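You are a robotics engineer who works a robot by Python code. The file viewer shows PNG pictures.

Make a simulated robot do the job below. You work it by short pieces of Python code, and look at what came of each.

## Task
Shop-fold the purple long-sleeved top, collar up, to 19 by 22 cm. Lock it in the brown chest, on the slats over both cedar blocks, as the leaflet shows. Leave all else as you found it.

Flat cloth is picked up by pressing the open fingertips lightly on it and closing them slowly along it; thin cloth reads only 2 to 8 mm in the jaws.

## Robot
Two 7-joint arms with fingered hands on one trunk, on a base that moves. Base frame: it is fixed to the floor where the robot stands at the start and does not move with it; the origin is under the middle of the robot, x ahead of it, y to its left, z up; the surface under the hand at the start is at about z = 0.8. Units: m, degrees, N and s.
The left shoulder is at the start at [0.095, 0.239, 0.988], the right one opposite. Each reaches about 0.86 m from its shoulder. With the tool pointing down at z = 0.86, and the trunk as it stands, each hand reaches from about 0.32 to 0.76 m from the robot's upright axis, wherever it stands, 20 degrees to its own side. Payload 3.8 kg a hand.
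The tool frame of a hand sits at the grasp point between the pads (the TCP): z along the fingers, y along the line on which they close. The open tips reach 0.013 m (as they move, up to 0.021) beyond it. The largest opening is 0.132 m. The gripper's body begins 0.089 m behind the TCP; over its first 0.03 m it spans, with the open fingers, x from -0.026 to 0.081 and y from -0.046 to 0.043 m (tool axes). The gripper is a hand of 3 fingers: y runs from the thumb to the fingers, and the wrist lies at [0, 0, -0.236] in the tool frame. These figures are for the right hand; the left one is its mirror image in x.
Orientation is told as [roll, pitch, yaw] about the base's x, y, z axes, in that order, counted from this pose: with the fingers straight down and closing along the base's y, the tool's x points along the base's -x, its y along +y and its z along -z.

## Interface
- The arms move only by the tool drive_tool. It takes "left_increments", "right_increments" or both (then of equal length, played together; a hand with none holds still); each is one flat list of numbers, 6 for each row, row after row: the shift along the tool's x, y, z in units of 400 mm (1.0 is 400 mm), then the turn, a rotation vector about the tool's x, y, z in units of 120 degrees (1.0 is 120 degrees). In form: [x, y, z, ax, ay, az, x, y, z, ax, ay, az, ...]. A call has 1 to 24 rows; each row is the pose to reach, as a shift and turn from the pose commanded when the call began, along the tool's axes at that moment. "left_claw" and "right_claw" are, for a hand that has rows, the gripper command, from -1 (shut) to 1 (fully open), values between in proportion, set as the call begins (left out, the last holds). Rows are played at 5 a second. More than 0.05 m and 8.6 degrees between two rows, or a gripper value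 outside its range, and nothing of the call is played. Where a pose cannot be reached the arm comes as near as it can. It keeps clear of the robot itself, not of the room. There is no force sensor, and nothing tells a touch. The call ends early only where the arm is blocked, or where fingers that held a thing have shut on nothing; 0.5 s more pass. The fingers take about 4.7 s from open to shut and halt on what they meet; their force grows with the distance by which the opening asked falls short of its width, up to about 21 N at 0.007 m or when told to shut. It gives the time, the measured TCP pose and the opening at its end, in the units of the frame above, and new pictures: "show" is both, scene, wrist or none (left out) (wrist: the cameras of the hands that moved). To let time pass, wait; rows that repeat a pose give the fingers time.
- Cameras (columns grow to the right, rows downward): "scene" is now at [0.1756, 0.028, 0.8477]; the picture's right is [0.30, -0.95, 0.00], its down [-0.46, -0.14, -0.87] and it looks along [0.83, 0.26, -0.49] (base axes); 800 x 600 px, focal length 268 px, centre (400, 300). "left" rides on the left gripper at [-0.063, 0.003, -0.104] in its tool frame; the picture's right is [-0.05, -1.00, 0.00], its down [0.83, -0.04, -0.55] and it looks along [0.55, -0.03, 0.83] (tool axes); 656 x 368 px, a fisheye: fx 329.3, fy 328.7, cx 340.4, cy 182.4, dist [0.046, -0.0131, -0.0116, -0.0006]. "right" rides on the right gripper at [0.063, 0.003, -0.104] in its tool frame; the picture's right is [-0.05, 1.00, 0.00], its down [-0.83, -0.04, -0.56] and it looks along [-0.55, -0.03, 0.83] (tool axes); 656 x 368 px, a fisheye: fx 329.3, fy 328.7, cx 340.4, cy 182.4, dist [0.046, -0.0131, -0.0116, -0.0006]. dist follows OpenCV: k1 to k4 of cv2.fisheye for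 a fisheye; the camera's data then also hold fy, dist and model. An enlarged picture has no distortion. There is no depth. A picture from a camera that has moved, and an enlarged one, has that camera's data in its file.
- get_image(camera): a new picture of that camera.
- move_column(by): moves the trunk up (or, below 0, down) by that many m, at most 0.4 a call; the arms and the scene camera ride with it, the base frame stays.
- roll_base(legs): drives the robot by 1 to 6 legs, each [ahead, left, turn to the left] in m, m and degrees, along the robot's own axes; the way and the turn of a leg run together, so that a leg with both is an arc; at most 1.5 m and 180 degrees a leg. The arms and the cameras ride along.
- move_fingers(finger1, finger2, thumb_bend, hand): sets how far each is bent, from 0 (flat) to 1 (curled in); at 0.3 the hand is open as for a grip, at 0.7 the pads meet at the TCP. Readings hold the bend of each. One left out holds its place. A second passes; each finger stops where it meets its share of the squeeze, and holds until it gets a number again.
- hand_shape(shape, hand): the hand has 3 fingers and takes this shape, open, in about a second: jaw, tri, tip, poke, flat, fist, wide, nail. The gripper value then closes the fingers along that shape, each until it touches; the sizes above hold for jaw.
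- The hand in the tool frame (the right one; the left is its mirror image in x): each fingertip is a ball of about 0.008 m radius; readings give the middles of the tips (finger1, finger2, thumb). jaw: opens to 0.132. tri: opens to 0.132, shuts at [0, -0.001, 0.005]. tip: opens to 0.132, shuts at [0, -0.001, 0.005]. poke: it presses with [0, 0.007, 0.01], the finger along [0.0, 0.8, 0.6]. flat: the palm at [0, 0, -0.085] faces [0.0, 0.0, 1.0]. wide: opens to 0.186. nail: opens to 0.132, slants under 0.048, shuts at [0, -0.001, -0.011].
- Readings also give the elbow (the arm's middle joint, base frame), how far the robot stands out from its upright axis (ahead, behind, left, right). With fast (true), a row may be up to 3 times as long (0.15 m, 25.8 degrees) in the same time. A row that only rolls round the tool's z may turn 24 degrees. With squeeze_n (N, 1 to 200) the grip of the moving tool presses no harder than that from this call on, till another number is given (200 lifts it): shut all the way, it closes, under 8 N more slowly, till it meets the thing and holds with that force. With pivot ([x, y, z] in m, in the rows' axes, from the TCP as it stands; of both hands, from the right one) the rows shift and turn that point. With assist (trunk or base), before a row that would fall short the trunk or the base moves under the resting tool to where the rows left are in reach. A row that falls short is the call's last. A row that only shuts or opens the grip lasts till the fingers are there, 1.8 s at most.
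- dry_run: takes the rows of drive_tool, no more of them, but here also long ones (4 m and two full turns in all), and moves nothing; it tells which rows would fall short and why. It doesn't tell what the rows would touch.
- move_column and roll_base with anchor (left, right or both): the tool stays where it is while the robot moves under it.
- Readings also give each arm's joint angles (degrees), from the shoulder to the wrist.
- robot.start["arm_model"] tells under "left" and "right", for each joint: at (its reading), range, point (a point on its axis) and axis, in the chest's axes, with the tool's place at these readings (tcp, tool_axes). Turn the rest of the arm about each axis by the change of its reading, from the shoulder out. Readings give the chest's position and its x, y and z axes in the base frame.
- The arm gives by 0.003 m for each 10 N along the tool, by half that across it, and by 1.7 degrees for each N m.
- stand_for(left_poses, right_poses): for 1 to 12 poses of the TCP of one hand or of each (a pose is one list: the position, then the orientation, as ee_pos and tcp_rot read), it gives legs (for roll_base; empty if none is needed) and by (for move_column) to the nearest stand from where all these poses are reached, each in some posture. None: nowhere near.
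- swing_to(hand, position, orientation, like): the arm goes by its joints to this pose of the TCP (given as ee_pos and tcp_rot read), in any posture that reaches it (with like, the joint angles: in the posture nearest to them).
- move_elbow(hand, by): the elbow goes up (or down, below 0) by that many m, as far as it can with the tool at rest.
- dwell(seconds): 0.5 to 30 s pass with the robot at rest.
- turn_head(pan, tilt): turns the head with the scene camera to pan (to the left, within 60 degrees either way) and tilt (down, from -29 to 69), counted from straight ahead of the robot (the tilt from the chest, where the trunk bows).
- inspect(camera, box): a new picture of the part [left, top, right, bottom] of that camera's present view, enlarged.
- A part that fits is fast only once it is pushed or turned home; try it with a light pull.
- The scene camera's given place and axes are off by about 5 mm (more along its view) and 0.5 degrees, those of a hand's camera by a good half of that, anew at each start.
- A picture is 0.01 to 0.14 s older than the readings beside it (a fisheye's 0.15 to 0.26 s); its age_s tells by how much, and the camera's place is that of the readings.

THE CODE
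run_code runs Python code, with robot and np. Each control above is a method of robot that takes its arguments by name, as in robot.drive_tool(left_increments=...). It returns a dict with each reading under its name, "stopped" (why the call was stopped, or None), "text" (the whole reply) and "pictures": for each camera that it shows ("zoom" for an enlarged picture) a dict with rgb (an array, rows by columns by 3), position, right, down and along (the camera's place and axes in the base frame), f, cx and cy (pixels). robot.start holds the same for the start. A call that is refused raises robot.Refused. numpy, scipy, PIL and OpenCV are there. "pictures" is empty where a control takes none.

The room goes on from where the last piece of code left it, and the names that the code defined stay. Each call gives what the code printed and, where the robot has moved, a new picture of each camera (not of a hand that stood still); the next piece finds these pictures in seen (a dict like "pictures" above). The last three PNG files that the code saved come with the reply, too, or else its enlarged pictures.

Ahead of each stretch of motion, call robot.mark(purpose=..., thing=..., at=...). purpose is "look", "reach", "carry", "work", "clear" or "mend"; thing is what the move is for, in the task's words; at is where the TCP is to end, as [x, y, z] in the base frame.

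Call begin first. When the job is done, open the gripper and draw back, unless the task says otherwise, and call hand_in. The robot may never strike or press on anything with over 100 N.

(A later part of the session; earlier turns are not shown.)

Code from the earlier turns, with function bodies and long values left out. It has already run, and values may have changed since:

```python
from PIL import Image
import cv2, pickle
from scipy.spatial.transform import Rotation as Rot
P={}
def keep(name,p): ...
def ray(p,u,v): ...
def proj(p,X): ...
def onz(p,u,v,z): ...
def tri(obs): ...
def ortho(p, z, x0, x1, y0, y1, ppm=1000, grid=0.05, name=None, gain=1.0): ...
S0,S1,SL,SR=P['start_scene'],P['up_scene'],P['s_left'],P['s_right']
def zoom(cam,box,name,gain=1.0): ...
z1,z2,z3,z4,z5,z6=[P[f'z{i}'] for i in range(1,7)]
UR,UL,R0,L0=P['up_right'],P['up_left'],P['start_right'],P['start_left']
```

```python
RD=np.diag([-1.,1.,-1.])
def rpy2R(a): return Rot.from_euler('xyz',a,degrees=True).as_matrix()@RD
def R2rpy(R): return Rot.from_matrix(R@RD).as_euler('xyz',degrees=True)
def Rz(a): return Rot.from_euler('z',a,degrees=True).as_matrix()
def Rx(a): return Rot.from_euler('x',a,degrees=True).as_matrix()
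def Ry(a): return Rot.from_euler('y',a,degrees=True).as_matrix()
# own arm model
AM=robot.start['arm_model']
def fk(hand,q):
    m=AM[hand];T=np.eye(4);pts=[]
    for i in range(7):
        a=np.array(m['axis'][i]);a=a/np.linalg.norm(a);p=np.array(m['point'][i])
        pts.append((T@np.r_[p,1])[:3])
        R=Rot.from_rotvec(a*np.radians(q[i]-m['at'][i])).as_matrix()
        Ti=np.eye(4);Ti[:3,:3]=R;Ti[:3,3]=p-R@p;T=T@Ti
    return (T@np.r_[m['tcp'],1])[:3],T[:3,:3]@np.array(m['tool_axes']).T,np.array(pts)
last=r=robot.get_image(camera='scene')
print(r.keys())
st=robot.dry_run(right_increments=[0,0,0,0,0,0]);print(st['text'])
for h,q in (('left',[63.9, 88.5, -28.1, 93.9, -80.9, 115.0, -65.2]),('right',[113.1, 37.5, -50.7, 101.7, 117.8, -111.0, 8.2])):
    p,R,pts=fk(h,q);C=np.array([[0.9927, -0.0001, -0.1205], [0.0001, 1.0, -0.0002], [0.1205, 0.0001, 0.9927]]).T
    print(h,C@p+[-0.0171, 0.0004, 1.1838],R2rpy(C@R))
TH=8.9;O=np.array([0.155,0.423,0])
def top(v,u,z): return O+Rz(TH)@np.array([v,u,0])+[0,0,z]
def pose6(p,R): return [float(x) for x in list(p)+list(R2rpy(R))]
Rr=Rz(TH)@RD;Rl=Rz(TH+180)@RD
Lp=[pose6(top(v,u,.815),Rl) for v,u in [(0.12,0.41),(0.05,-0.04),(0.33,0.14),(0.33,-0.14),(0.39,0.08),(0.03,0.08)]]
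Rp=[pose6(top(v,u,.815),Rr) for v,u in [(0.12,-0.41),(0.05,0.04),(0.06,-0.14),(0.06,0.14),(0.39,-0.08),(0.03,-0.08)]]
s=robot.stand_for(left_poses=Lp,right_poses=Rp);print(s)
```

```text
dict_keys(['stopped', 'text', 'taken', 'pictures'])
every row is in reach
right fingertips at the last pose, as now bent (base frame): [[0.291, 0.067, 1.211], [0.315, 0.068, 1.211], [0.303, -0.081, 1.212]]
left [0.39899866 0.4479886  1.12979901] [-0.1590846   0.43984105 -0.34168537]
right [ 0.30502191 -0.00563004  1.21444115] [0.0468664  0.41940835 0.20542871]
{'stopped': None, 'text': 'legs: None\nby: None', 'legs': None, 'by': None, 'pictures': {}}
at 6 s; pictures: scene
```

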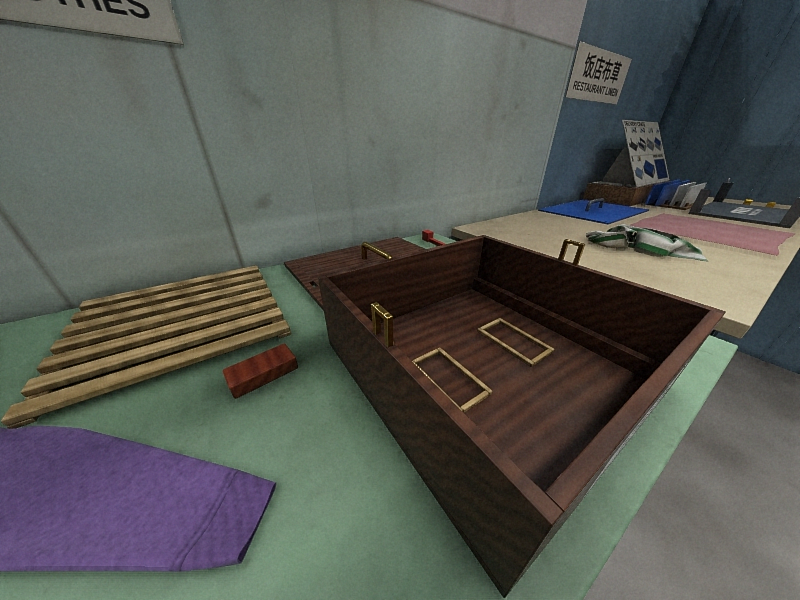

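```python
from scipy.optimize import least_squares
def chest_at(s): # s=0 start height, 1 top
    pos=np.array([0.0533,0,0.9988])*(1-s)+np.array([-0.0193,0,1.1838])*s
    return pos,Ry(32.7*(1-s)+6.9*s)
def fkJ(hand,q):
    m=AM[hand];Rc=np.eye(3);tc=np.zeros(3);A=[];Pp=[]
    for i in range(7):
        a=np.array(m['axis'][i]);a=a/np.linalg.norm(a);p=np.array(m['point'][i])
        A.append(Rc@a);Pp.append(Rc@p+tc)
        t=np.radians(q[i]-m['at'][i]);K=np.array([[0,-a[2],a[1]],[a[2],0,-a[0]],[-a[1],a[0],0]])
        R=np.eye(3)+np.sin(t)*K+(1-np.cos(t))*K@K
        tc=tc+Rc@(p-R@p);Rc=Rc@R
    p=Rc@np.array(m['tcp'])+tc;A=np.array(A);Pp=np.array(Pp)
    J=np.vstack([np.cross(A,p-Pp).T,A.T])
    return p,Rc@np.array(m['tool_axes']).T,J,Pp
def ik(hand,p,R,q0,ch,margin=3,it=120):
    cp,cR=ch;pc=cR.T@(np.array(p)-cp);Rc=cR.T@R
    rg=np.array(AM[hand]['range']);lo=rg[:,0]+margin;hi=rg[:,1]-margin
    q=np.clip(np.array(q0,float),lo,hi);W=np.array([1,1,1,.25,.25,.25])
    for _ in range(it):
        pp,RR,J,Pp=fkJ(hand,q)
        e=np.r_[pc-pp,Rot.from_matrix(Rc@RR.T).as_rotvec()]*W
        if np.linalg.norm(e)<3e-4:break
        Jw=J*W[:,None];free=np.ones(7,bool)
        for _2 in range(3):
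            Jf=Jw*free;dq=Jf.T@np.linalg.solve(Jf@Jf.T+2e-4*np.eye(6),e)
            bad=((q<=lo+1e-6)&(dq<0))|((q>=hi-1e-6)&(dq>0))
            if not bad.any():break
            free&=~bad
        dq=np.degrees(dq);dq*=min(1,12/np.abs(dq).max())
        q=np.clip(q+dq,lo,hi)
    return q,np.linalg.norm(e),(cR@Pp.T).T+cp
qL=[67.2,127.7,-26,106.8,-56.5,91.7,107];qR=[153.3, 48.5, -64.2, 112.1, 131.2, -99.7, 15.2]
for s in (1,0.6,0.3,0):
  for tilt in (0,20):
    print('s',s,'tilt',tilt)
    for y in (0.42,0.14,0,-0.14):
        ok=[]
        for x in np.arange(0.24,0.82,0.02):
            q,e,_=ik('left',[x,y,0.812],Ry(-tilt)@Rz(180)@RD,qL,chest_at(s))
            if e<1e-3: ok.append(round(x,2))
        print('   y',y,(min(ok),max(ok)) if ok else None)
```

```text
s 1 tilt 0
   y 0.42 (np.float64(0.24), np.float64(0.6))
   y 0.14 (np.float64(0.3), np.float64(0.62))
   y 0 (np.float64(0.32), np.float64(0.58))
   y -0.14 (np.float64(0.28), np.float64(0.48))
s 1 tilt 20
   y 0.42 (np.float64(0.24), np.float64(0.66))
   y 0.14 (np.float64(0.38), np.float64(0.68))
   y 0 (np.float64(0.36), np.float64(0.64))
   y -0.14 (np.float64(0.36), np.float64(0.56))
s 0.6 tilt 0
   y 0.42 (np.float64(0.24), np.float64(0.64))
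   y 0.14 (np.float64(0.36), np.float64(0.66))
   y 0 (np.float64(0.28), np.float64(0.62))
   y -0.14 (np.float64(0.36), np.float64(0.54))
s 0.6 tilt 20
   y 0.42 (np.float64(0.3), np.float64(0.72))
   y 0.14 (np.float64(0.38), np.float64(0.74))
   y 0 (np.float64(0.44), np.float64(0.7))
   y -0.14 (np.float64(0.42), np.float64(0.62))
s 0.3 tilt 0
   y 0.42 (np.float64(0.26), np.float64(0.66))
   y 0.14 (np.float64(0.42), np.float64(0.68))
   y 0 (np.float64(0.4), np.float64(0.64))
   y -0.14 None
s 0.3 tilt 20
   y 0.42 (np.float64(0.34), np.float64(0.74))
   y 0.14 (np.float64(0.44), np.float64(0.76))
   y 0 (np.float64(0.5), np.float64(0.72))
   y -0.14 (np.float64(0.58), np.float64(0.64))
s 0 tilt 0
   y 0.42 (np.float64(0.28), np.float64(0.68))
   y 0.14 (np.float64(0.5), np.float64(0.7))
   y 0 None
   y -0.14 None
s 0 tilt 20
   y 0.42 (np.float64(0.36), np.float64(0.76))
   y 0.14 (np.float64(0.48), np.float64(0.78))
   y 0 None
   y -0.14 None
at 6 s; pictures: none, as the robot has not moved
```

```python
ST={'robot x, y, heading':[0.0022,-0.0004,-0.1]}
def upd(r):
    for k,v in r.items():
        if k not in('pictures','text'): ST[k]=v
    return r
def leg_to(x,y,h):
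    x0,y0,h0=ST['robot x, y, heading']
    d=(Rz(-h0)@np.array([x-x0,y-y0,0]))[:2];t=np.radians(h-h0)
    if abs(t)>1e-4:
        V=np.array([[np.sin(t)/t,-(1-np.cos(t))/t],[(1-np.cos(t))/t,np.sin(t)/t]]);d=np.linalg.solve(V,d)
    return [float(d[0]),float(d[1]),float(h-h0)]
tgt=top(-0.27,0,0)
robot.mark(purpose="reach", thing="the purple top", at=[0.19,0.42,1.21])
r=upd(robot.roll_base(legs=[leg_to(tgt[0],tgt[1],TH)]))
print(tgt);print(r['text'])
r=upd(robot.turn_head(pan=0,tilt=35))
keep('a0',r['pictures']['scene'])
```

```text
[-0.11174916  0.3812282   0.        ]
time: 10.2
left_ee_pos: [0.2151, 0.8791, 1.1326]
left_tcp_rot: [-0.1, 0.2, 8.1]
left_grip_width: 0.132
left_shape: jaw
left_bend: [0.3, 0.3, 0.3]
left_fingertips: [[-0.0121, 0.0736, 0.0043], [0.0125, 0.0742, 0.0053], [-0.0006, -0.0747, 0.0042]]
left_joint angles: [63.9, 88.8, -27.9, 94.0, -80.7, 115.1, -65.1]
left_elbow: [-0.0489, 0.9281, 1.2388]
right_ee_pos: [0.1887, 0.4153, 1.2161]
right_tcp_rot: [0.0, 0.0, 8.5]
right_grip_width: 0.132
right_shape: jaw
right_bend: [0.3, 0.3, 0.3]
right_fingertips: [[0.0116, 0.0741, 0.0054], [-0.0116, 0.0747, 0.0049], [0.0008, -0.0752, 0.0041]]
right_joint angles: [113.3, 37.7, -50.6, 101.9, 117.8, -111.0, 8.4]
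right_elbow: [0.243, 0.146, 1.332]
trunk travel left (down, up): [-0.482, 0.0]
robot x, y, heading: [-0.1106, 0.3741, 8.3]
stands out: [0.48, 0.28, 0.6, 0.34]
chest position: [-0.1305, 0.3752, 1.1836]
chest axes: [[0.9823, 0.1445, -0.1191], [-0.1455, 0.9894, -0.0004], [0.1178, 0.0178, 0.9929]]
head pan, tilt: [-25.0, 30.0]
a0 {'position': [0.0849, 0.4064, 1.059], 'right': [0.1445, -0.9895, 0.0], 'down': [-0.5673, -0.0828, -0.8193], 'along': [0.8107, 0.1184, -0.5733], 'f': 268.1, 'cx': 400.0, 'cy': 300.0, 'age_s': 0.103}
at 12 s; pictures: scene, right, left, a0.png
```

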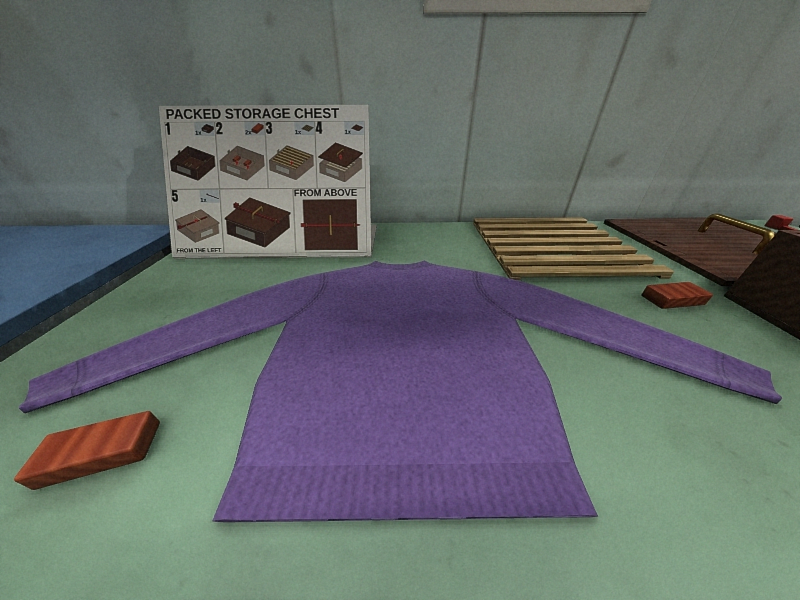

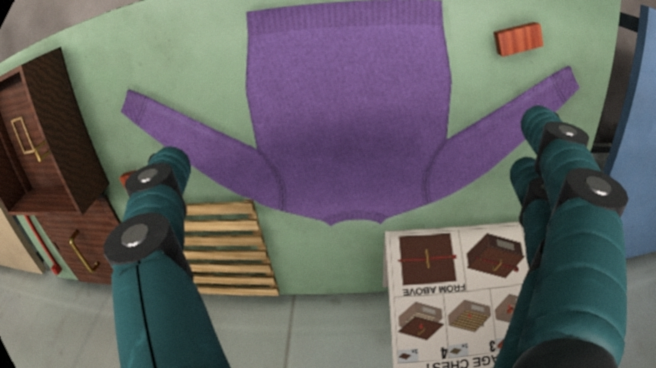

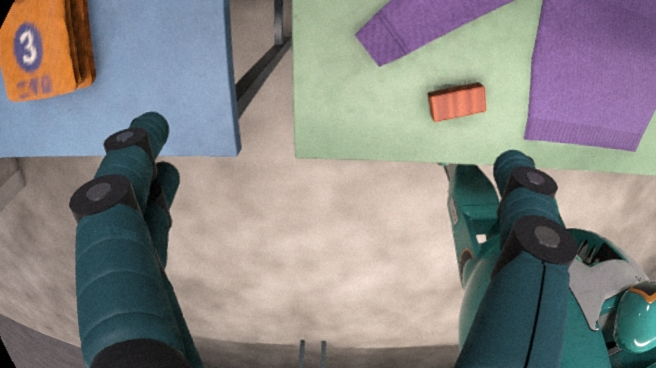

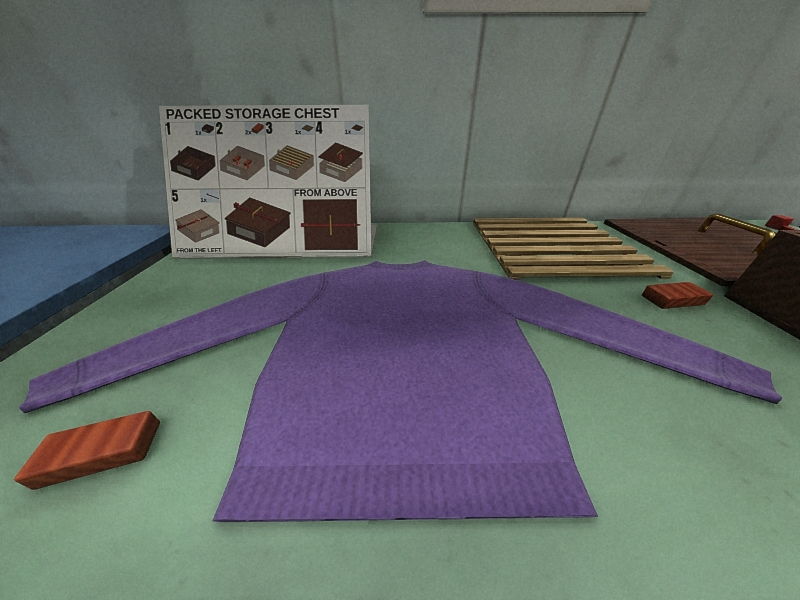

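```python
P['a_right']=seen['right'];P['a_left']=seen['left']
zoom('scene',[335,235,465,300],'c1',1.6)
zoom('right',[290,170,420,260],'c2',1.3)
zoom('scene',[690,330,800,420],'c3',1.6)
```

```text
at 12 s; pictures: c1.png, c2.png, c3.png
```

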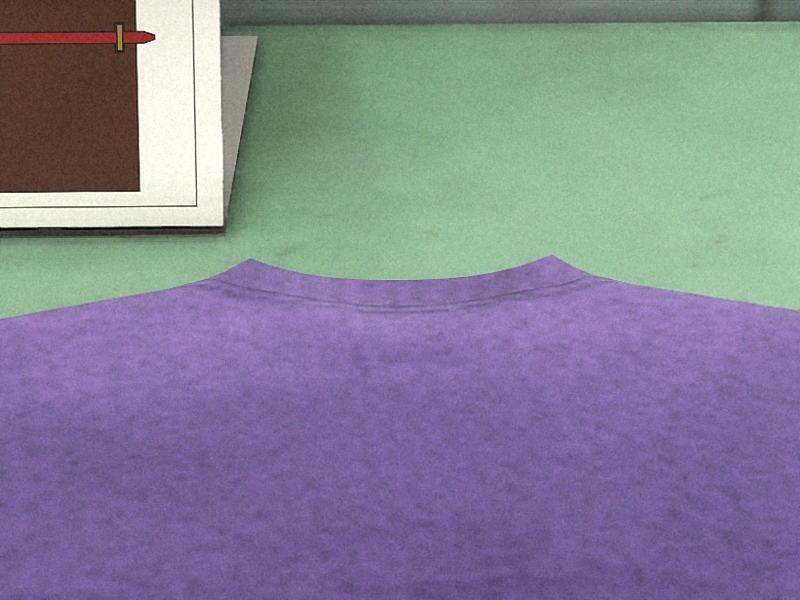

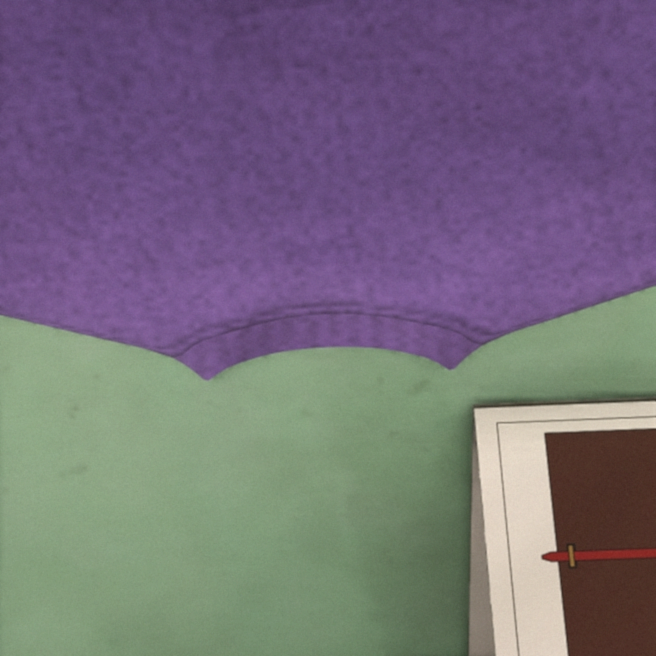

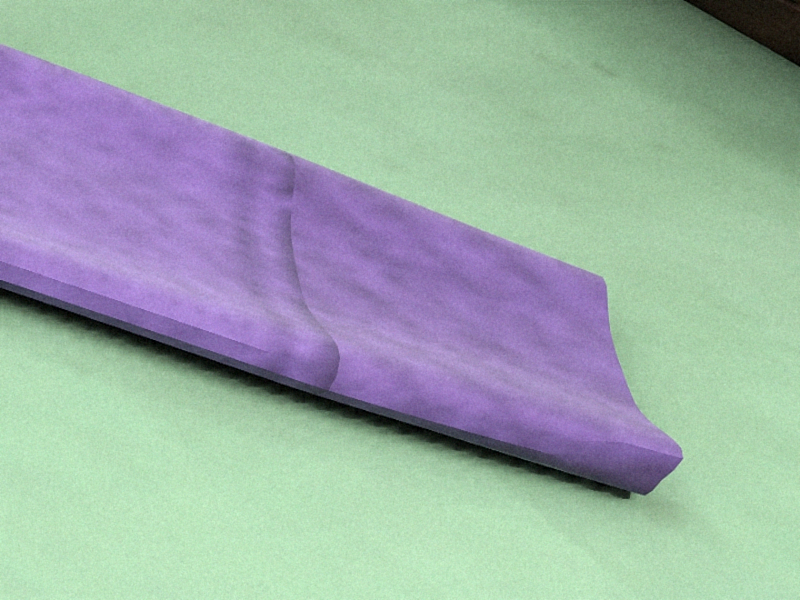

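```python
def toT(X): # world -> top frame (v,u,z)
    return (np.asarray(X)-O)@Rz(TH)
def camT(p):
    q=dict(p);R=Rz(-TH)
    q['position']=R@(p['position']-O)
    for k in('right','down','along'):q[k]=R@p[k]
    return q
A0=P['a0'];AR=P['a_right'];AL=P['a_left']
def T3(o):
    X,res=tri(o);return np.round(toT(X),4),res
print('hemR',T3([(A0,598,516),(AR,247,12),(AL,637,150),(SL,267,420),(UL,441,182),(L0,477,268)]))
print('hemL',T3([(A0,213,521),(AL,525,137),(SL,160,312),(UL,264,199),(L0,241,288)]))
print('neckL',T3([(P['c1'],251,259),(P['c2'],451,370)]),'neckR',T3([(P['c1'],553,255),(P['c2'],207,380)]))
print('leaflet',T3([(P['c1'],223,227),(A0,371,256.5),(SL,387,236),(S1,231,285)]))
a=ortho(camT(A0),0.805,-0.1,0.6,-0.55,0.55,name='o1',gain=1.3)
a=ortho(camT(AR),0.805,-0.1,0.6,-0.55,0.55,name='o2',gain=1.1)
```

```text
hemR (array([-0.0009, -0.154 ,  0.8032]), array([0.0047, 0.0047, 0.0022, 0.0038, 0.0023, 0.0019]))
hemL (array([-1.000e-04,  1.380e-01,  8.057e-01]), array([0.0024, 0.0029, 0.0015, 0.0018, 0.003 ]))
neckL (array([0.4133, 0.0425, 0.8157]), array([0.0046, 0.0046])) neckR (array([ 0.4099, -0.0567,  0.8184]), array([0.0033, 0.0033]))
leaflet (array([0.4523, 0.0509, 0.8082]), array([0.0005, 0.0017, 0.0023, 0.0031]))
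at 12 s; pictures: o1.png, o2.png
```

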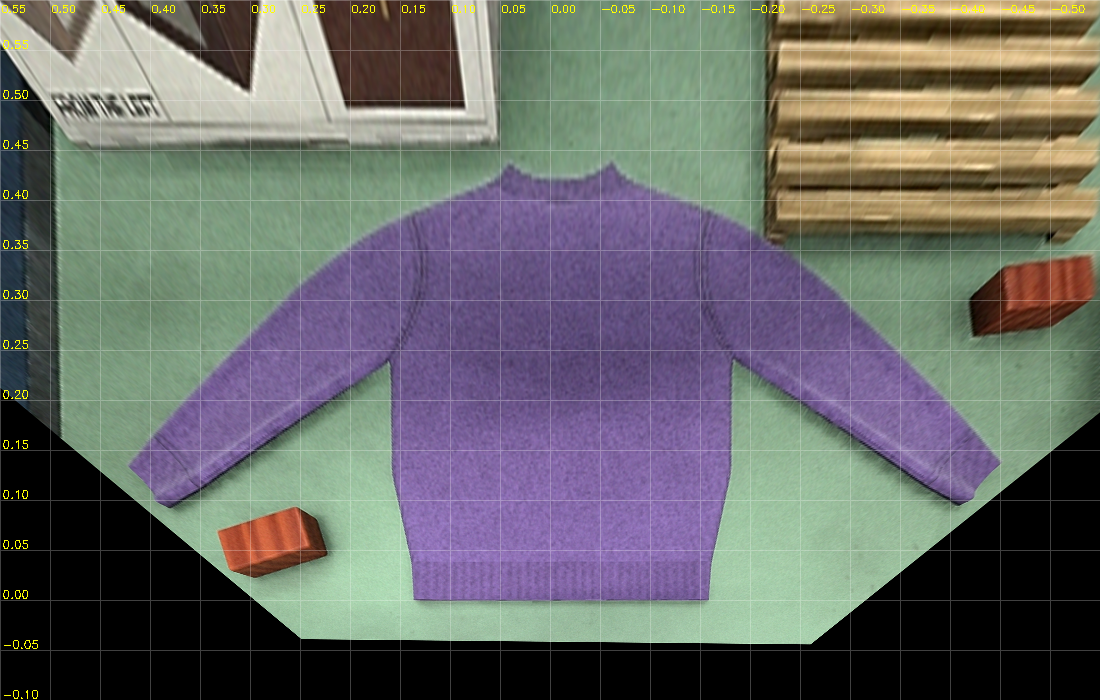

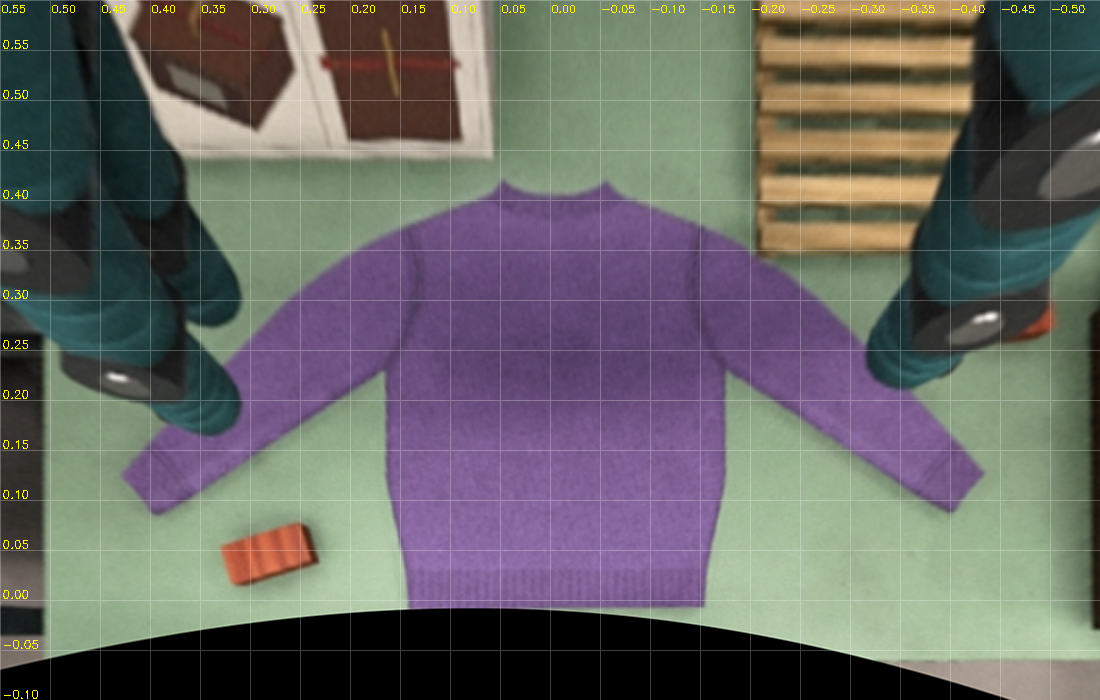

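```python
META={ # picture: (camera, stand, shot)
'start_scene':('scene',0,'s0'),'up_scene':('scene',0,'s1'),'s_left':('scene',0,'s2'),'s_right':('scene',0,'s3'),
'z1':('scene',0,'s3'),'z2':('scene',0,'s3'),'z3':('scene',0,'s3'),'z4':('scene',0,'s3'),
'start_right':('right',0,'r0'),'up_right':('right',0,'r1'),'z5':('right',0,'r1'),
'start_left':('left',0,'l0'),'up_left':('left',0,'l1'),'z6':('left',0,'l1'),
'a0':('scene',1,'s4'),'c1':('scene',1,'s4'),'c3':('scene',1,'s4'),'a_right':('right',1,'r2'),'c2':('right',1,'r2'),'a_left':('left',1,'l2')}
OBS={
'hemR':[('a0',598,516),('a_right',247,12),('a_left',637,150),('s_left',267,420),('up_left',441,182),('start_left',477,268)],
'hemL':[('a0',213,521),('a_left',525,137),('s_left',160,312),('up_left',264,199),('start_left',241,288)],
'neckL':[('c1',251,259),('c2',451,370),('up_scene',229,293),('s_left',385,240)],
'neckR':[('c1',553,255),('c2',207,380),('up_scene',272,295),('s_left',420,250)],
'pitR':[('start_scene',241,197),('up_scene',277,365),('s_left',418,313),('up_left',463,33),('start_left',536,68),('a0',517,319),('a_right',256,146)],
'pitL':[('a0',287,321),('a_right',446,141),('up_left',213,62)],
'cuffR':[('start_scene',516,224),('up_scene',468,468),('s_left',609,491),('s_right',276,483),('up_right',356,55),('start_right',362,91),('c3',604,277),('a_right',122,111),('up_left',599,101)],
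'cuffL':[('a0',29,380),('a_right',578,88),('a_left',356,35)],
'chNLt':[('s_right',553,524),('z5',470,75),('z6',502,190),('a_right',22,66)],
'chNLb':[('s_right',504,596),('z5',507,84),('z6',395,128),('a_right',61,48)],
'chFLt':[('s_right',319,278),('z5',582,404),('up_scene',565,294),('start_scene',635,57),('start_right',288,291),('a_right',76,215)],
'chFLb':[('s_right',329,343),('z5',589,372),('up_scene',541,365),('start_scene',590,197),('start_right',299,224),('a0',725,295),('a_right',108,187)],
'lidFL':[('z4',710,31),('z5',628,531),('up_scene',506,266),('a0',604,220),('start_right',341,351),('s_left',721,277)],
'leafBR':[('c1',223,227),('c2',474,407),('s_left',387,236),('up_scene',231,285),('start_scene',202,175)],
'leafTR':[('a0',368,105),('s_left',425,105),('up_scene',239,150),('start_scene',213,14)],
'leafTL':[('a0',159,106),('s_left',308,107),('up_scene',80,151),('start_scene',38,26)],
}
def montage(items,name,R=10,S=7,cols=8):
    tiles=[]
    for lab,pn,u,v in items:
        im=P[pn]['rgb'];M=np.array([[S,0,R*S-u*S],[0,S,R*S-v*S]],float)
        t=cv2.warpAffine(im,M,(2*R*S,2*R*S),flags=cv2.INTER_CUBIC)
        t=np.clip(t.astype(float)*(200/max(60,np.percentile(t,98))),0,255).astype(np.uint8)
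        cv2.drawMarker(t,(R*S,R*S),(255,0,0),cv2.MARKER_CROSS,14,1)
        cv2.putText(t,lab,(2,11),0,0.36,(255,255,0),1);cv2.putText(t,pn,(2,2*R*S-4),0,0.36,(255,255,0),1)
        tiles.append(t)
    while len(tiles)%cols:tiles.append(np.zeros_like(tiles[0]))
    Image.fromarray(np.vstack([np.hstack(tiles[i:i+cols]) for i in range(0,len(tiles),cols)])).save(name+'.png')
it=[(k,)+o for k in OBS for o in OBS[k]]
montage(it[:41],'o1',cols=9);montage(it[41:],'o2',cols=9)
```

```text
at 12 s; pictures: o1.png, o2.png
```

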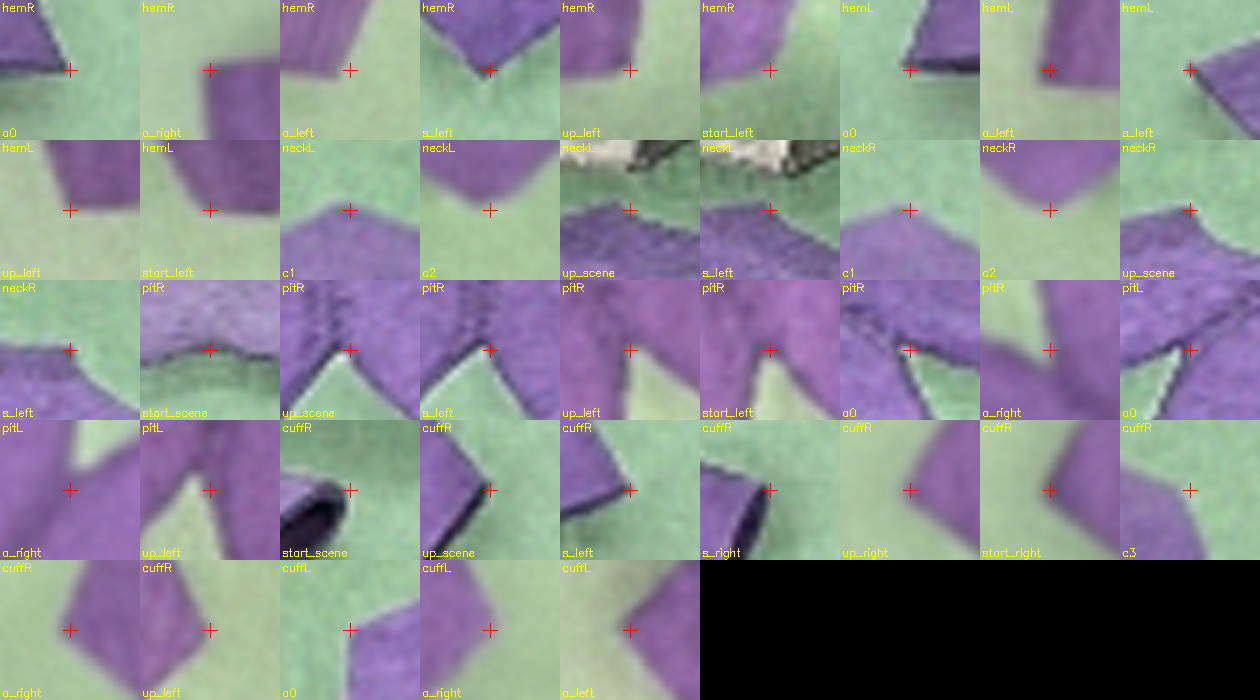

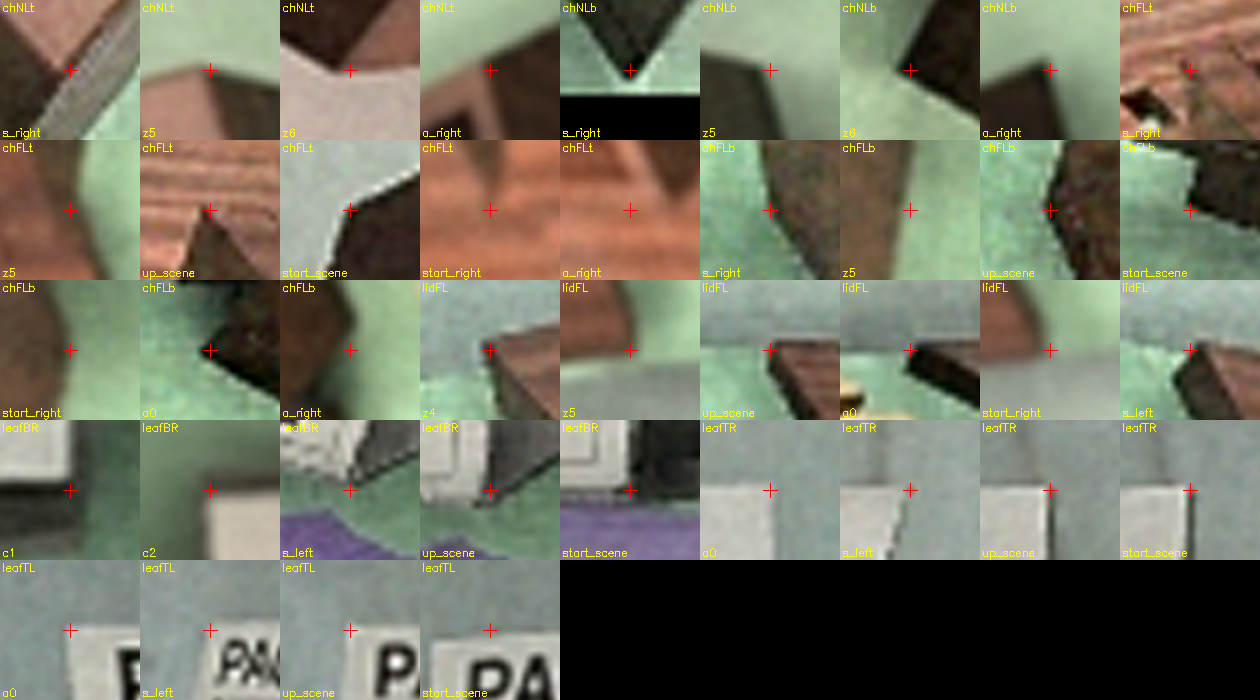

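```python
COR={'hemR':[(0,0),(-1.3,-1.2),(-1.6,1),(-.7,1),(.7,.7),(.5,0)],'hemL':[(-1,-.5),(-1.7,2),(.6,0),(0,0),(-1.4,.3)],
'neckL':[(-1.3,-1.2),(-.5,0),(-2,-1.3),(-1,-1.3)],'neckR':[(-.5,-.5),(-.5,0),(-.3,-.5),(0,-.5)],
'pitR':[(-.7,0),(-1,.3),(-1,0),(.5,-1),(-.7,.5),(-1,-.3),(0,3)],'pitL':[(-1.3,-.5),(.7,-2),(-1.8,-2.5)],
'cuffR':[(-1,-.5),(-.3,-.5),(0,0),(-.7,-.7),(-.5,0),(-.7,0),(-1,0),(-1.3,0),(-.3,0)],'cuffL':[(0,-.3),(.7,-1),(-1.3,-.5)],
'chNLt':[(-1,.5),(-1.5,-.7),(-2,.3),(-.7,-2)],'chNLb':[(-.3,1),(-1.5,-.5),(-1,0),(-1.3,-1)],
'chFLt':[(-.5,-1),(1,1),(-.7,-.3),(-.7,-.5),(.5,-2.5),None],'chFLb':[(0,0),None,(-.7,0),(-.7,-.5),None,(-1.3,0),(.7,-3)],
'lidFL':[(-.7,-1),(.7,1),(-.5,-1),(0,-1),(-.7,1),(.5,-1)],'leafBR':[(0,-1.3),(-.7,0),(.3,-1.3),(0,0),(0,-1.3)],
'leafTR':[(.7,-.7),(0,-.7),(0,-.3),(0,-.7)],'leafTL':[(-.3,-.5),(.7,-.7),(-.5,-.7),None]}
OB={k:[(o[0],o[1]+c[0]+.5,o[2]+c[1]+.5) for o,c in zip(OBS[k],COR[k]) if c is not None] for k in OBS}
STANDPOS={0:np.array([0,0,0.]),1:np.array([-0.1106,0.3741,0])}
CAL={c:np.zeros(6) for c in('scene','left','right')}
def corr(p,m,stand=None,sp=None,shot=None):
    q=dict(p)
    # mount error is fixed in the axes of the real camera (a zoom may have turned axes: use 'M0')
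    M0=p.get('M0');M=np.stack([p['right'],p['down'],p['along']])
    if M0 is None:M0=M
    dR=Rot.from_rotvec(M0.T@m[3:]).as_matrix();pos=p['position']+M0.T@m[:3]
    if shot is not None:
        pos=pos+shot[:3];dR=Rot.from_rotvec(shot[3:]).as_matrix()@dR
    if stand is not None:
        Rs=Rz(np.degrees(stand[2]));pos=Rs@(pos-sp)+sp+[stand[0],stand[1],0];dR=Rs@dR
    q['position']=pos;q['right'],q['down'],q['along']=M@dR.T
    return q
def setM0(z,base): P[z]['M0']=np.stack([P[base]['right'],P[base]['down'],P[base]['along']])
for z,b in [('z1','s_right'),('z2','s_right'),('z3','s_right'),('z4','s_right'),('z5','up_right'),('z6','up_left'),('c1','a0'),('c3','a0'),('c2','a_right')]:setM0(z,b)
def BA(OB,extra=None,verbose=True,ref=0):
    names=list(OB);X0=np.array([tri([(P[a],u,v) for a,u,v in OB[k]])[0] if len(OB[k])>1 else onz(P[OB[k][0][0]],OB[k][0][1],OB[k][0][2],0.81) for k in names])
    pics=sorted({o[0] for k in names for o in OB[k]})
    shots=sorted({META[a][2] for a in pics});stands=sorted({META[a][1] for a in pics})
    cams=['scene','left','right'];n1=18+6*len(shots);n2=n1+3*len(stands)
    shotcam={META[a][2]:META[a][0] for a in pics}
    sig=np.r_[[.004,.004,.006]+[np.radians(.5)]*3,([.002,.002,.003]+[np.radians(.3)]*3)*2,
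        np.concatenate([[.0004]*3+[np.radians(.04)]*3 if shotcam[s]=='scene' else [.002]*3+[np.radians(.2)]*3 for s in shots]),
        np.concatenate([[1e-4,1e-4,1e-4] if s==ref else [.002,.002,np.radians(.2)] for s in stands])]
    idx={a:[(i,u,v) for i,k in enumerate(names) for b,u,v in OB[k] if b==a] for a in pics}
    def cam(a,x):
        c,s,sh=META[a];i=cams.index(c);j=shots.index(sh);k=stands.index(s)
        return corr(P[a],x[6*i:6*i+6],x[n1+3*k:n1+3*k+3],STANDPOS[s],x[18+6*j:24+6*j])
    def f(x):
        X=x[n2:].reshape(-1,3);res=[x[:n2]/sig]
        for a in pics:
            ii=np.array(idx[a]);uv=proj(cam(a,x),X[ii[:,0].astype(int)])
            s=0.7*max(1,(P[a]['f']/300)**0.7)*(1 if META[a][0]=='scene' else 1.3)
            res.append(((uv-ii[:,1:])/s).ravel())
        if extra: res.append(extra(dict(zip(names,X))))
        return np.concatenate(res)
    s=least_squares(f,np.r_[np.zeros(n2),X0.ravel()],loss='soft_l1',f_scale=2,x_scale=np.r_[sig,np.full(X0.size,.003)])
    x=s.x;X=dict(zip(names,x[n2:].reshape(-1,3)))
    out={'X':X,'cal':{c:x[6*i:6*i+6] for i,c in enumerate(cams)},'stand':{st:x[n1+3*k:n1+3*k+3] for k,st in enumerate(stands)},'shot':{sh:x[18+6*j:24+6*j] for j,sh in enumerate(shots)},'cam':{a:cam(a,x) for a in pics}}
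    if verbose:
        print('cost',round(s.cost,1),'n',len(s.fun))
        for c in cams:print(c,np.round(out['cal'][c][:3]*1000,1),np.round(np.degrees(out['cal'][c][3:]),2))
        for st in stands:print('stand',st,np.round(out['stand'][st]*[1000,1000,57.3],2))
        for sh in shots:
            if shotcam[sh]!='scene':print(sh,np.round(out['shot'][sh]*[1e3,1e3,1e3,57.3,57.3,57.3],1),end='; ')
        print()
        for k in names:print(k,np.round(toT(X[k]),4),[round(float(np.linalg.norm(proj(out['cam'][a],X[k])-[u,v])),1) for a,u,v in OB[k]])
    return out
B=BA(OB)
```

```text
cost 24.5 n 244
scene [-1.1  0.6  0.3] [-0.54 -0.3   0.2 ]
left [ 0.5  1.  -0.3] [0.12 0.12 0.01]
right [0.2 1.3 3.6] [-0.06 -0.28  0.05]
stand 0 [ 0.  0. -0.]
stand 1 [-0.04 -1.05  0.01]
l0 [ 0.3 -0.2 -0.7 -0.  -0.1 -0.1]; l1 [-0.5 -0.6  0.8 -0.  -0.  -0. ]; l2 [-0.6  0.1  0.5 -0.   0.1  0.1]; r0 [ 0.9  0.3 -0.2 -0.  -0.   0. ]; r1 [ 0.7 -0.   0.1 -0.  -0.  -0.1]; r2 [ 0.3 -0.1 -0.4 -0.1  0.  -0. ]; 
hemR [-0.0028 -0.1565  0.803 ] [0.3, 0.9, 0.2, 0.4, 0.6, 0.7]
hemL [-0.0032  0.1372  0.8052] [0.2, 0.7, 0.4, 0.2, 0.6]
neckL [0.4241 0.0425 0.8038] [0.9, 2.0, 0.3, 0.5]
neckR [ 0.4249 -0.0593  0.8035] [0.5, 1.0, 0.0, 0.1]
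pitR [ 0.2349 -0.1793  0.8016] [1.1, 0.5, 0.2, 0.3, 0.5, 0.5, 0.9]
pitL [0.2346 0.1619 0.8029] [0.3, 0.3, 0.7]
cuffR [ 0.1299 -0.4365  0.8067] [0.4, 0.1, 0.1, 0.3, 1.3, 0.3, 0.5, 0.8, 1.7]
cuffL [0.1282 0.4194 0.8073] [0.2, 0.3, 0.8]
chNLt [-0.0276 -0.5491  0.9142] [0.2, 0.8, 0.7, 1.1]
chNLb [-0.0272 -0.5482  0.8026] [0.1, 0.5, 0.2, 0.8]
chFLt [ 0.2893 -0.5475  0.9137] [1.0, 2.3, 0.6, 0.4, 0.4]
chFLb [ 0.2921 -0.5487  0.8   ] [0.8, 0.8, 0.3, 0.5, 0.8]
lidFL [ 0.6446 -0.5654  0.809 ] [0.5, 1.0, 0.7, 0.3, 0.1, 0.3]
leafBR [0.4468 0.0525 0.8049] [1.5, 2.6, 0.3, 1.3, 0.8]
leafTR [0.594  0.0513 1.0649] [0.2, 0.5, 0.2, 0.2]
leafTL [0.5942 0.4713 1.0654] [0.0, 0.4, 0.2]
at 12 s; pictures: none, as the robot has not moved
```

```python
from scipy.spatial.transform import Slerp
from scipy.interpolate import CubicSpline, PchipInterpolator
O=O+Rz(TH)@np.array([-0.003,-0.009,0])
CAL=B['cal']
def cc(p,cam): return corr(p,CAL[cam])
def cT(p,cam): return camT(cc(p,cam))
CMD={}
def meas(h): return np.array(ST[h+'_ee_pos']),rpy2R(ST[h+'_tcp_rot'])
def sync(*hs):
    for h in hs or('left','right'): CMD[h]=meas(h)
def TR(yaw=0,roll=0,pitch=0):
    # orientation in table frame: yaw first, then lean. roll>0: fingers point to the left; pitch>0: fingers point ahead
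    return Rz(TH)@Ry(-pitch)@Rx(roll)@Rz(yaw)@RD
def pose(v,u,z,yaw=0,roll=0,pitch=0): return (top(v,u,z),TR(yaw,roll,pitch))
def claw(w): return float(np.clip(2*w/0.132-1,-1,1))
def rows(h,ps):
    p0,R0_=CMD[h];out=[]
    for p,R in ps:
        out+=list(R0_.T@(p-p0)/0.4)+list(np.degrees(Rot.from_matrix(R0_.T@R).as_rotvec())/120)
    return [float(x) for x in out]
def path(h,wps,n=None,step=0.035,ang=6.5,ease=0.5,start=None):
    w=[start or CMD[h]]+list(wps)
    Pp=np.array([a for a,b in w]);Rs=Rot.from_matrix([b for a,b in w])
    d=np.linalg.norm(np.diff(Pp,axis=0),axis=1)/step
    a=np.degrees((Rs[:-1].inv()*Rs[1:]).magnitude())/ang
    s=np.r_[0,np.cumsum(np.maximum(np.maximum(d,a),1e-4))]
    f=PchipInterpolator(s,Pp) if len(w)>2 else (lambda t:Pp[0]+np.outer(t/s[-1],Pp[1]-Pp[0]))
    if n is None:n=max(1,int(np.ceil(s[-1]*(1+0.25*ease))))
    t=np.arange(1,n+1)/n
    t=np.clip((t-ease*0.5*np.sin(2*np.pi*t)/(2*np.pi))*s[-1],0,s[-1])
    return list(zip(f(t),Slerp(s,Rs)(t).as_matrix()))
def brief(hs=('left','right')):
    for h in hs:
        p,R=meas(h);e=(p-CMD[h][0])*1000 if h in CMD else 0
        print(h,'T',np.round(toT(p),4),'rot',np.round(R2rpy(Rz(-TH)@R),1),'err',np.round(e,1),'w',ST[h+'_grip_width'],'q',ST[h+'_joint angles'])
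        print('    tips',[np.round(toT(p+R@np.array(t)),4).tolist() for t in ST[h+'_fingertips']],ST[h+'_bend'])
def drive(left=None,right=None,lw=None,rw=None,show=None,quiet=False,**kw):
    n=max(len(left or[]),len(right or[]));r=None
    seq={h:(list(p)+[p[-1]]*(n-len(p))) for h,p in(('left',left),('right',right)) if p}
    k=int(np.ceil(n/24));cuts=[round(i*n/k) for i in range(k+1)]
    for i in range(k):
        a=dict(kw)
        for h in seq:a[h+'_increments']=rows(h,seq[h][cuts[i]:cuts[i+1]])
        if i==0:
            if lw is not None:a['left_claw']=claw(lw)
            if rw is not None:a['right_claw']=claw(rw)
        if show and i==k-1:a['show']=show
        r=upd(robot.drive_tool(**a))
        for h in seq:CMD[h]=seq[h][cuts[i+1]-1]
        if r['stopped']:
            print('STOPPED',r['stopped']);print(r['text']);sync(*seq);break
    if not quiet:print('t',ST['time']);brief(tuple(seq))
    return r
def dry(left=None,right=None):
    n=max(len(left or[]),len(right or[]));a={}
    ii=np.unique(np.round(np.linspace(0,n-1,min(n,24))).astype(int))
    for h,p in(('left',left),('right',right)):
        if p:
            p=list(p)+[p[-1]]*(n-len(p));a[h+'_increments']=rows(h,[p[i] for i in ii])
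    t=robot.dry_run(**a)['text'];print('\n'.join(l for l in t.split('\n') if 'fingertips at' not in l))
sync()
a=ortho(cT(A0,'scene'),0.804,-0.05,0.5,-0.55,0.55,name='o1',gain=1.3)
FA=5.5 # lean of the sleeve's fold line
def reflect(G,A,ang):
    d=np.array([np.cos(np.radians(ang)),np.sin(np.radians(ang))]);r=np.array(G)-A
    return np.array(A)+2*d*(r@d)-r
GR=np.array([0.126,-0.392]);ER=reflect(GR,[0.238,-0.168],FA);print(ER)
pr=path('right',[pose(0.11,-0.27,1.02,FA),pose(*GR,0.87,FA)],n=18)
pl=path('left',[pose(GR[0],-GR[1],0.87,-FA)],n=18)
dry(pl,pr)
dry(right=pr[::3]+[pose(*GR,0.81,FA),pose(0.11,-0.17,0.92,FA,-15),pose(*ER,0.83,FA,-30)])
dry(left=pl[::3]+[pose(GR[0],-GR[1],0.81,-FA),pose(0.11,0.17,0.92,-FA,15),pose(ER[0],-ER[1],0.83,-FA,30)])
```

```text
[0.08531654 0.03051388]
every row is in reach
every row is in reach
every row is in reach
at 12 s; pictures: scene, o1.png
```

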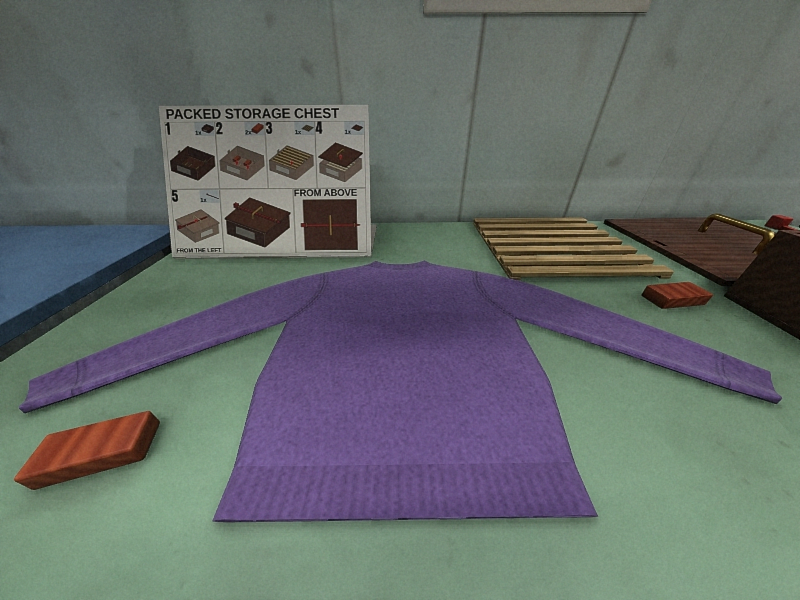

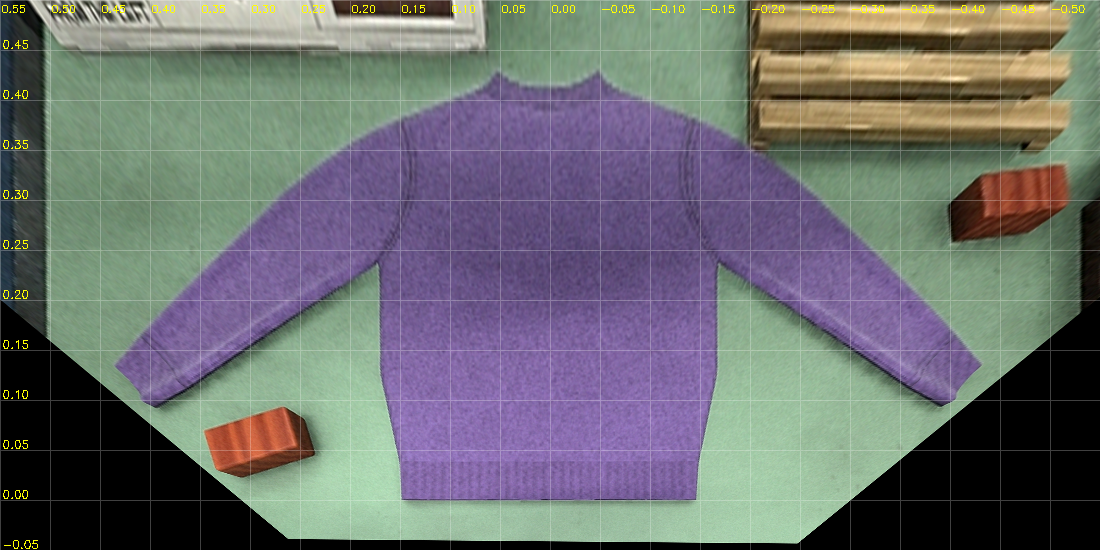

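```python
robot.mark(purpose="reach", thing="the cuffs of the purple top", at=top(*GR,0.845).tolist())
pr=path('right',[pose(0.11,-0.29,1.02,FA),pose(*GR,0.845,FA)],n=19)
pl=path('left',[pose(GR[0],-GR[1],0.845,-FA)],n=19)
r=drive(pl,pr,lw=0.04,rw=0.04)
print(ST['left_fingertips'],ST['right_fingertips'],ST['chest position'])
```

```text
t 15.8
left T [0.1259 0.3914 0.8457] rot [-0.1  0.1 -5.3] err [ 0.  -0.6  0.7] w 0.04 q [42.3, 80.0, -47.6, 107.1, -99.4, 78.4, -58.6]
    tips [[0.1403, 0.4186, 0.8403], [0.1166, 0.4198, 0.8412], [0.1233, 0.3628, 0.8416]] [0.58, 0.58, 0.58]
right T [ 0.1267 -0.392   0.8462] rot [0.1 0.  5.7] err [0.6 0.1 1.2] w 0.0386 q [58.6, 84.0, -69.4, 105.6, 86.3, -69.2, -60.2]
    tips [[0.1124, -0.3649, 0.8411], [0.1353, -0.3625, 0.8413], [0.1302, -0.4211, 0.8417]] [0.58, 0.58, 0.58]
[[-0.0118, 0.0284, 0.0053], [0.0119, 0.0274, 0.0045], [0.0, -0.0287, 0.0042]] [[0.0115, 0.0283, 0.0051], [-0.0115, 0.0284, 0.0049], [-0.0006, -0.0294, 0.0044]] [-0.1305, 0.3747, 1.1838]
at 16 s; pictures: scene, right, left
```

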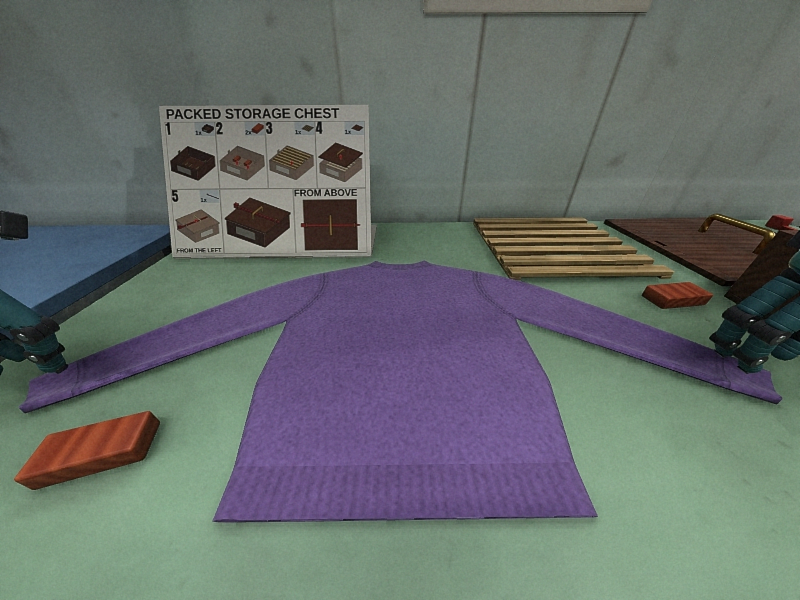

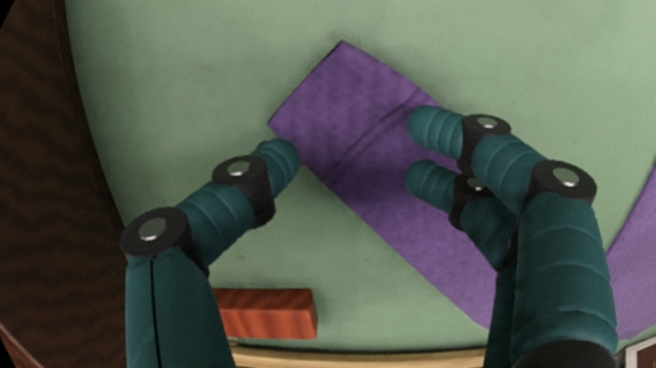

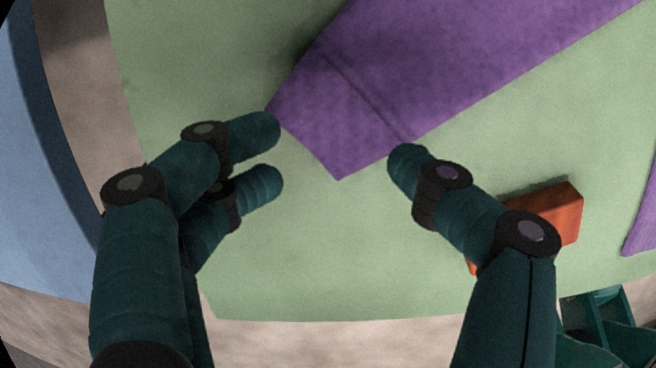

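```python
def tipsT(h):
    p,R=meas(h);return np.array([toT(p+R@np.array(t)) for t in ST[h+'_fingertips']])
def view(p,cam,z,v0,v1,u0,u1,ppm=2000,grid=0.02,marks=(),gain=1.2,name=None):
    im=ortho(cT(p,cam) if cam else camT(p),z,v0,v1,u0,u1,ppm=ppm,grid=grid,gain=gain)
    for m in marks: cv2.circle(im,(int((u1-m[1])*ppm),int((v1-m[0])*ppm)),int(0.008*ppm),(255,60,60),1)
    if name:Image.fromarray(im).save(name+'.png')
    return im
def save(name,*ims):
    H=max(i.shape[0] for i in ims)
    Image.fromarray(np.hstack([np.pad(i,((0,H-i.shape[0]),(0,4),(0,0))) for i in ims])).save(name+'.png')
P['b_r']=seen['right'];P['b_l']=seen['left']
save('o1',view(seen['left'],'left',0.806,0.04,0.22,0.30,0.48,marks=tipsT('left')),view(seen['right'],'right',0.806,0.04,0.22,-0.48,-0.30,marks=tipsT('right')))
print(np.round(toT(tri([(cc(seen['right'],'right'),267.5,123),(cc(P['c3'],'scene'),604,277)])[0]),4))
print(np.round(toT(tri([(cc(seen['left'],'left'),264,109),(cc(A0,'scene'),29.5,380)])[0]),4))
```

```text
[ 0.1315 -0.4271  0.8063]
[0.1329 0.4273 0.8069]
at 16 s; pictures: o1.png
```

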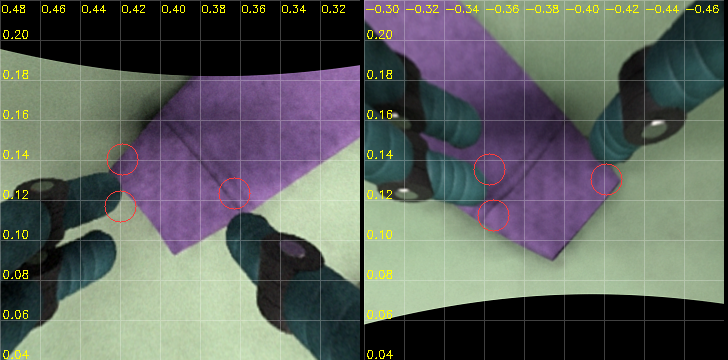

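```python
GR=np.array([0.128,-0.391])
robot.mark(purpose="reach", thing="the cuffs of the purple top", at=top(*GR,0.812).tolist())
pr=path('right',[pose(*GR,0.8125,FA)],n=5,ease=1)
pl=path('left',[pose(GR[0],-GR[1],0.8125,-FA)],n=5,ease=1)
r=drive(pl,pr)
print(ST['left_fingertips'],ST['right_fingertips'])
zoom('scene',[670,310,800,410],'o1',1.5);
```

```text
t 17.1
left T [0.1278 0.3909 0.8137] rot [-0.2  0.1 -5.3] err [-0.2 -0.1  1.2] w 0.04 q [40.8, 76.8, -49.4, 104.1, -102.6, 76.0, -59.2]
    tips [[0.1421, 0.4181, 0.8083], [0.1185, 0.4193, 0.8091], [0.1251, 0.3623, 0.8096]] [0.58, 0.58, 0.58]
right T [ 0.1288 -0.3909  0.8183] rot [ 0.  -0.2  5.6] err [0.8 0.2 5.8] w 0.0394 q [56.5, 81.1, -70.4, 103.1, 83.6, -66.9, -60.0]
    tips [[0.1138, -0.3652, 0.8137], [0.1385, -0.363, 0.8125], [0.1323, -0.4201, 0.8139]] [0.58, 0.58, 0.58]
[[-0.0118, 0.0284, 0.0053], [0.0119, 0.0274, 0.0045], [0.0, -0.0287, 0.0042]] [[0.0125, 0.027, 0.0046], [-0.0123, 0.0268, 0.0058], [-0.0006, -0.0294, 0.0044]]
at 17 s; pictures: scene, right, left, o1.png
```

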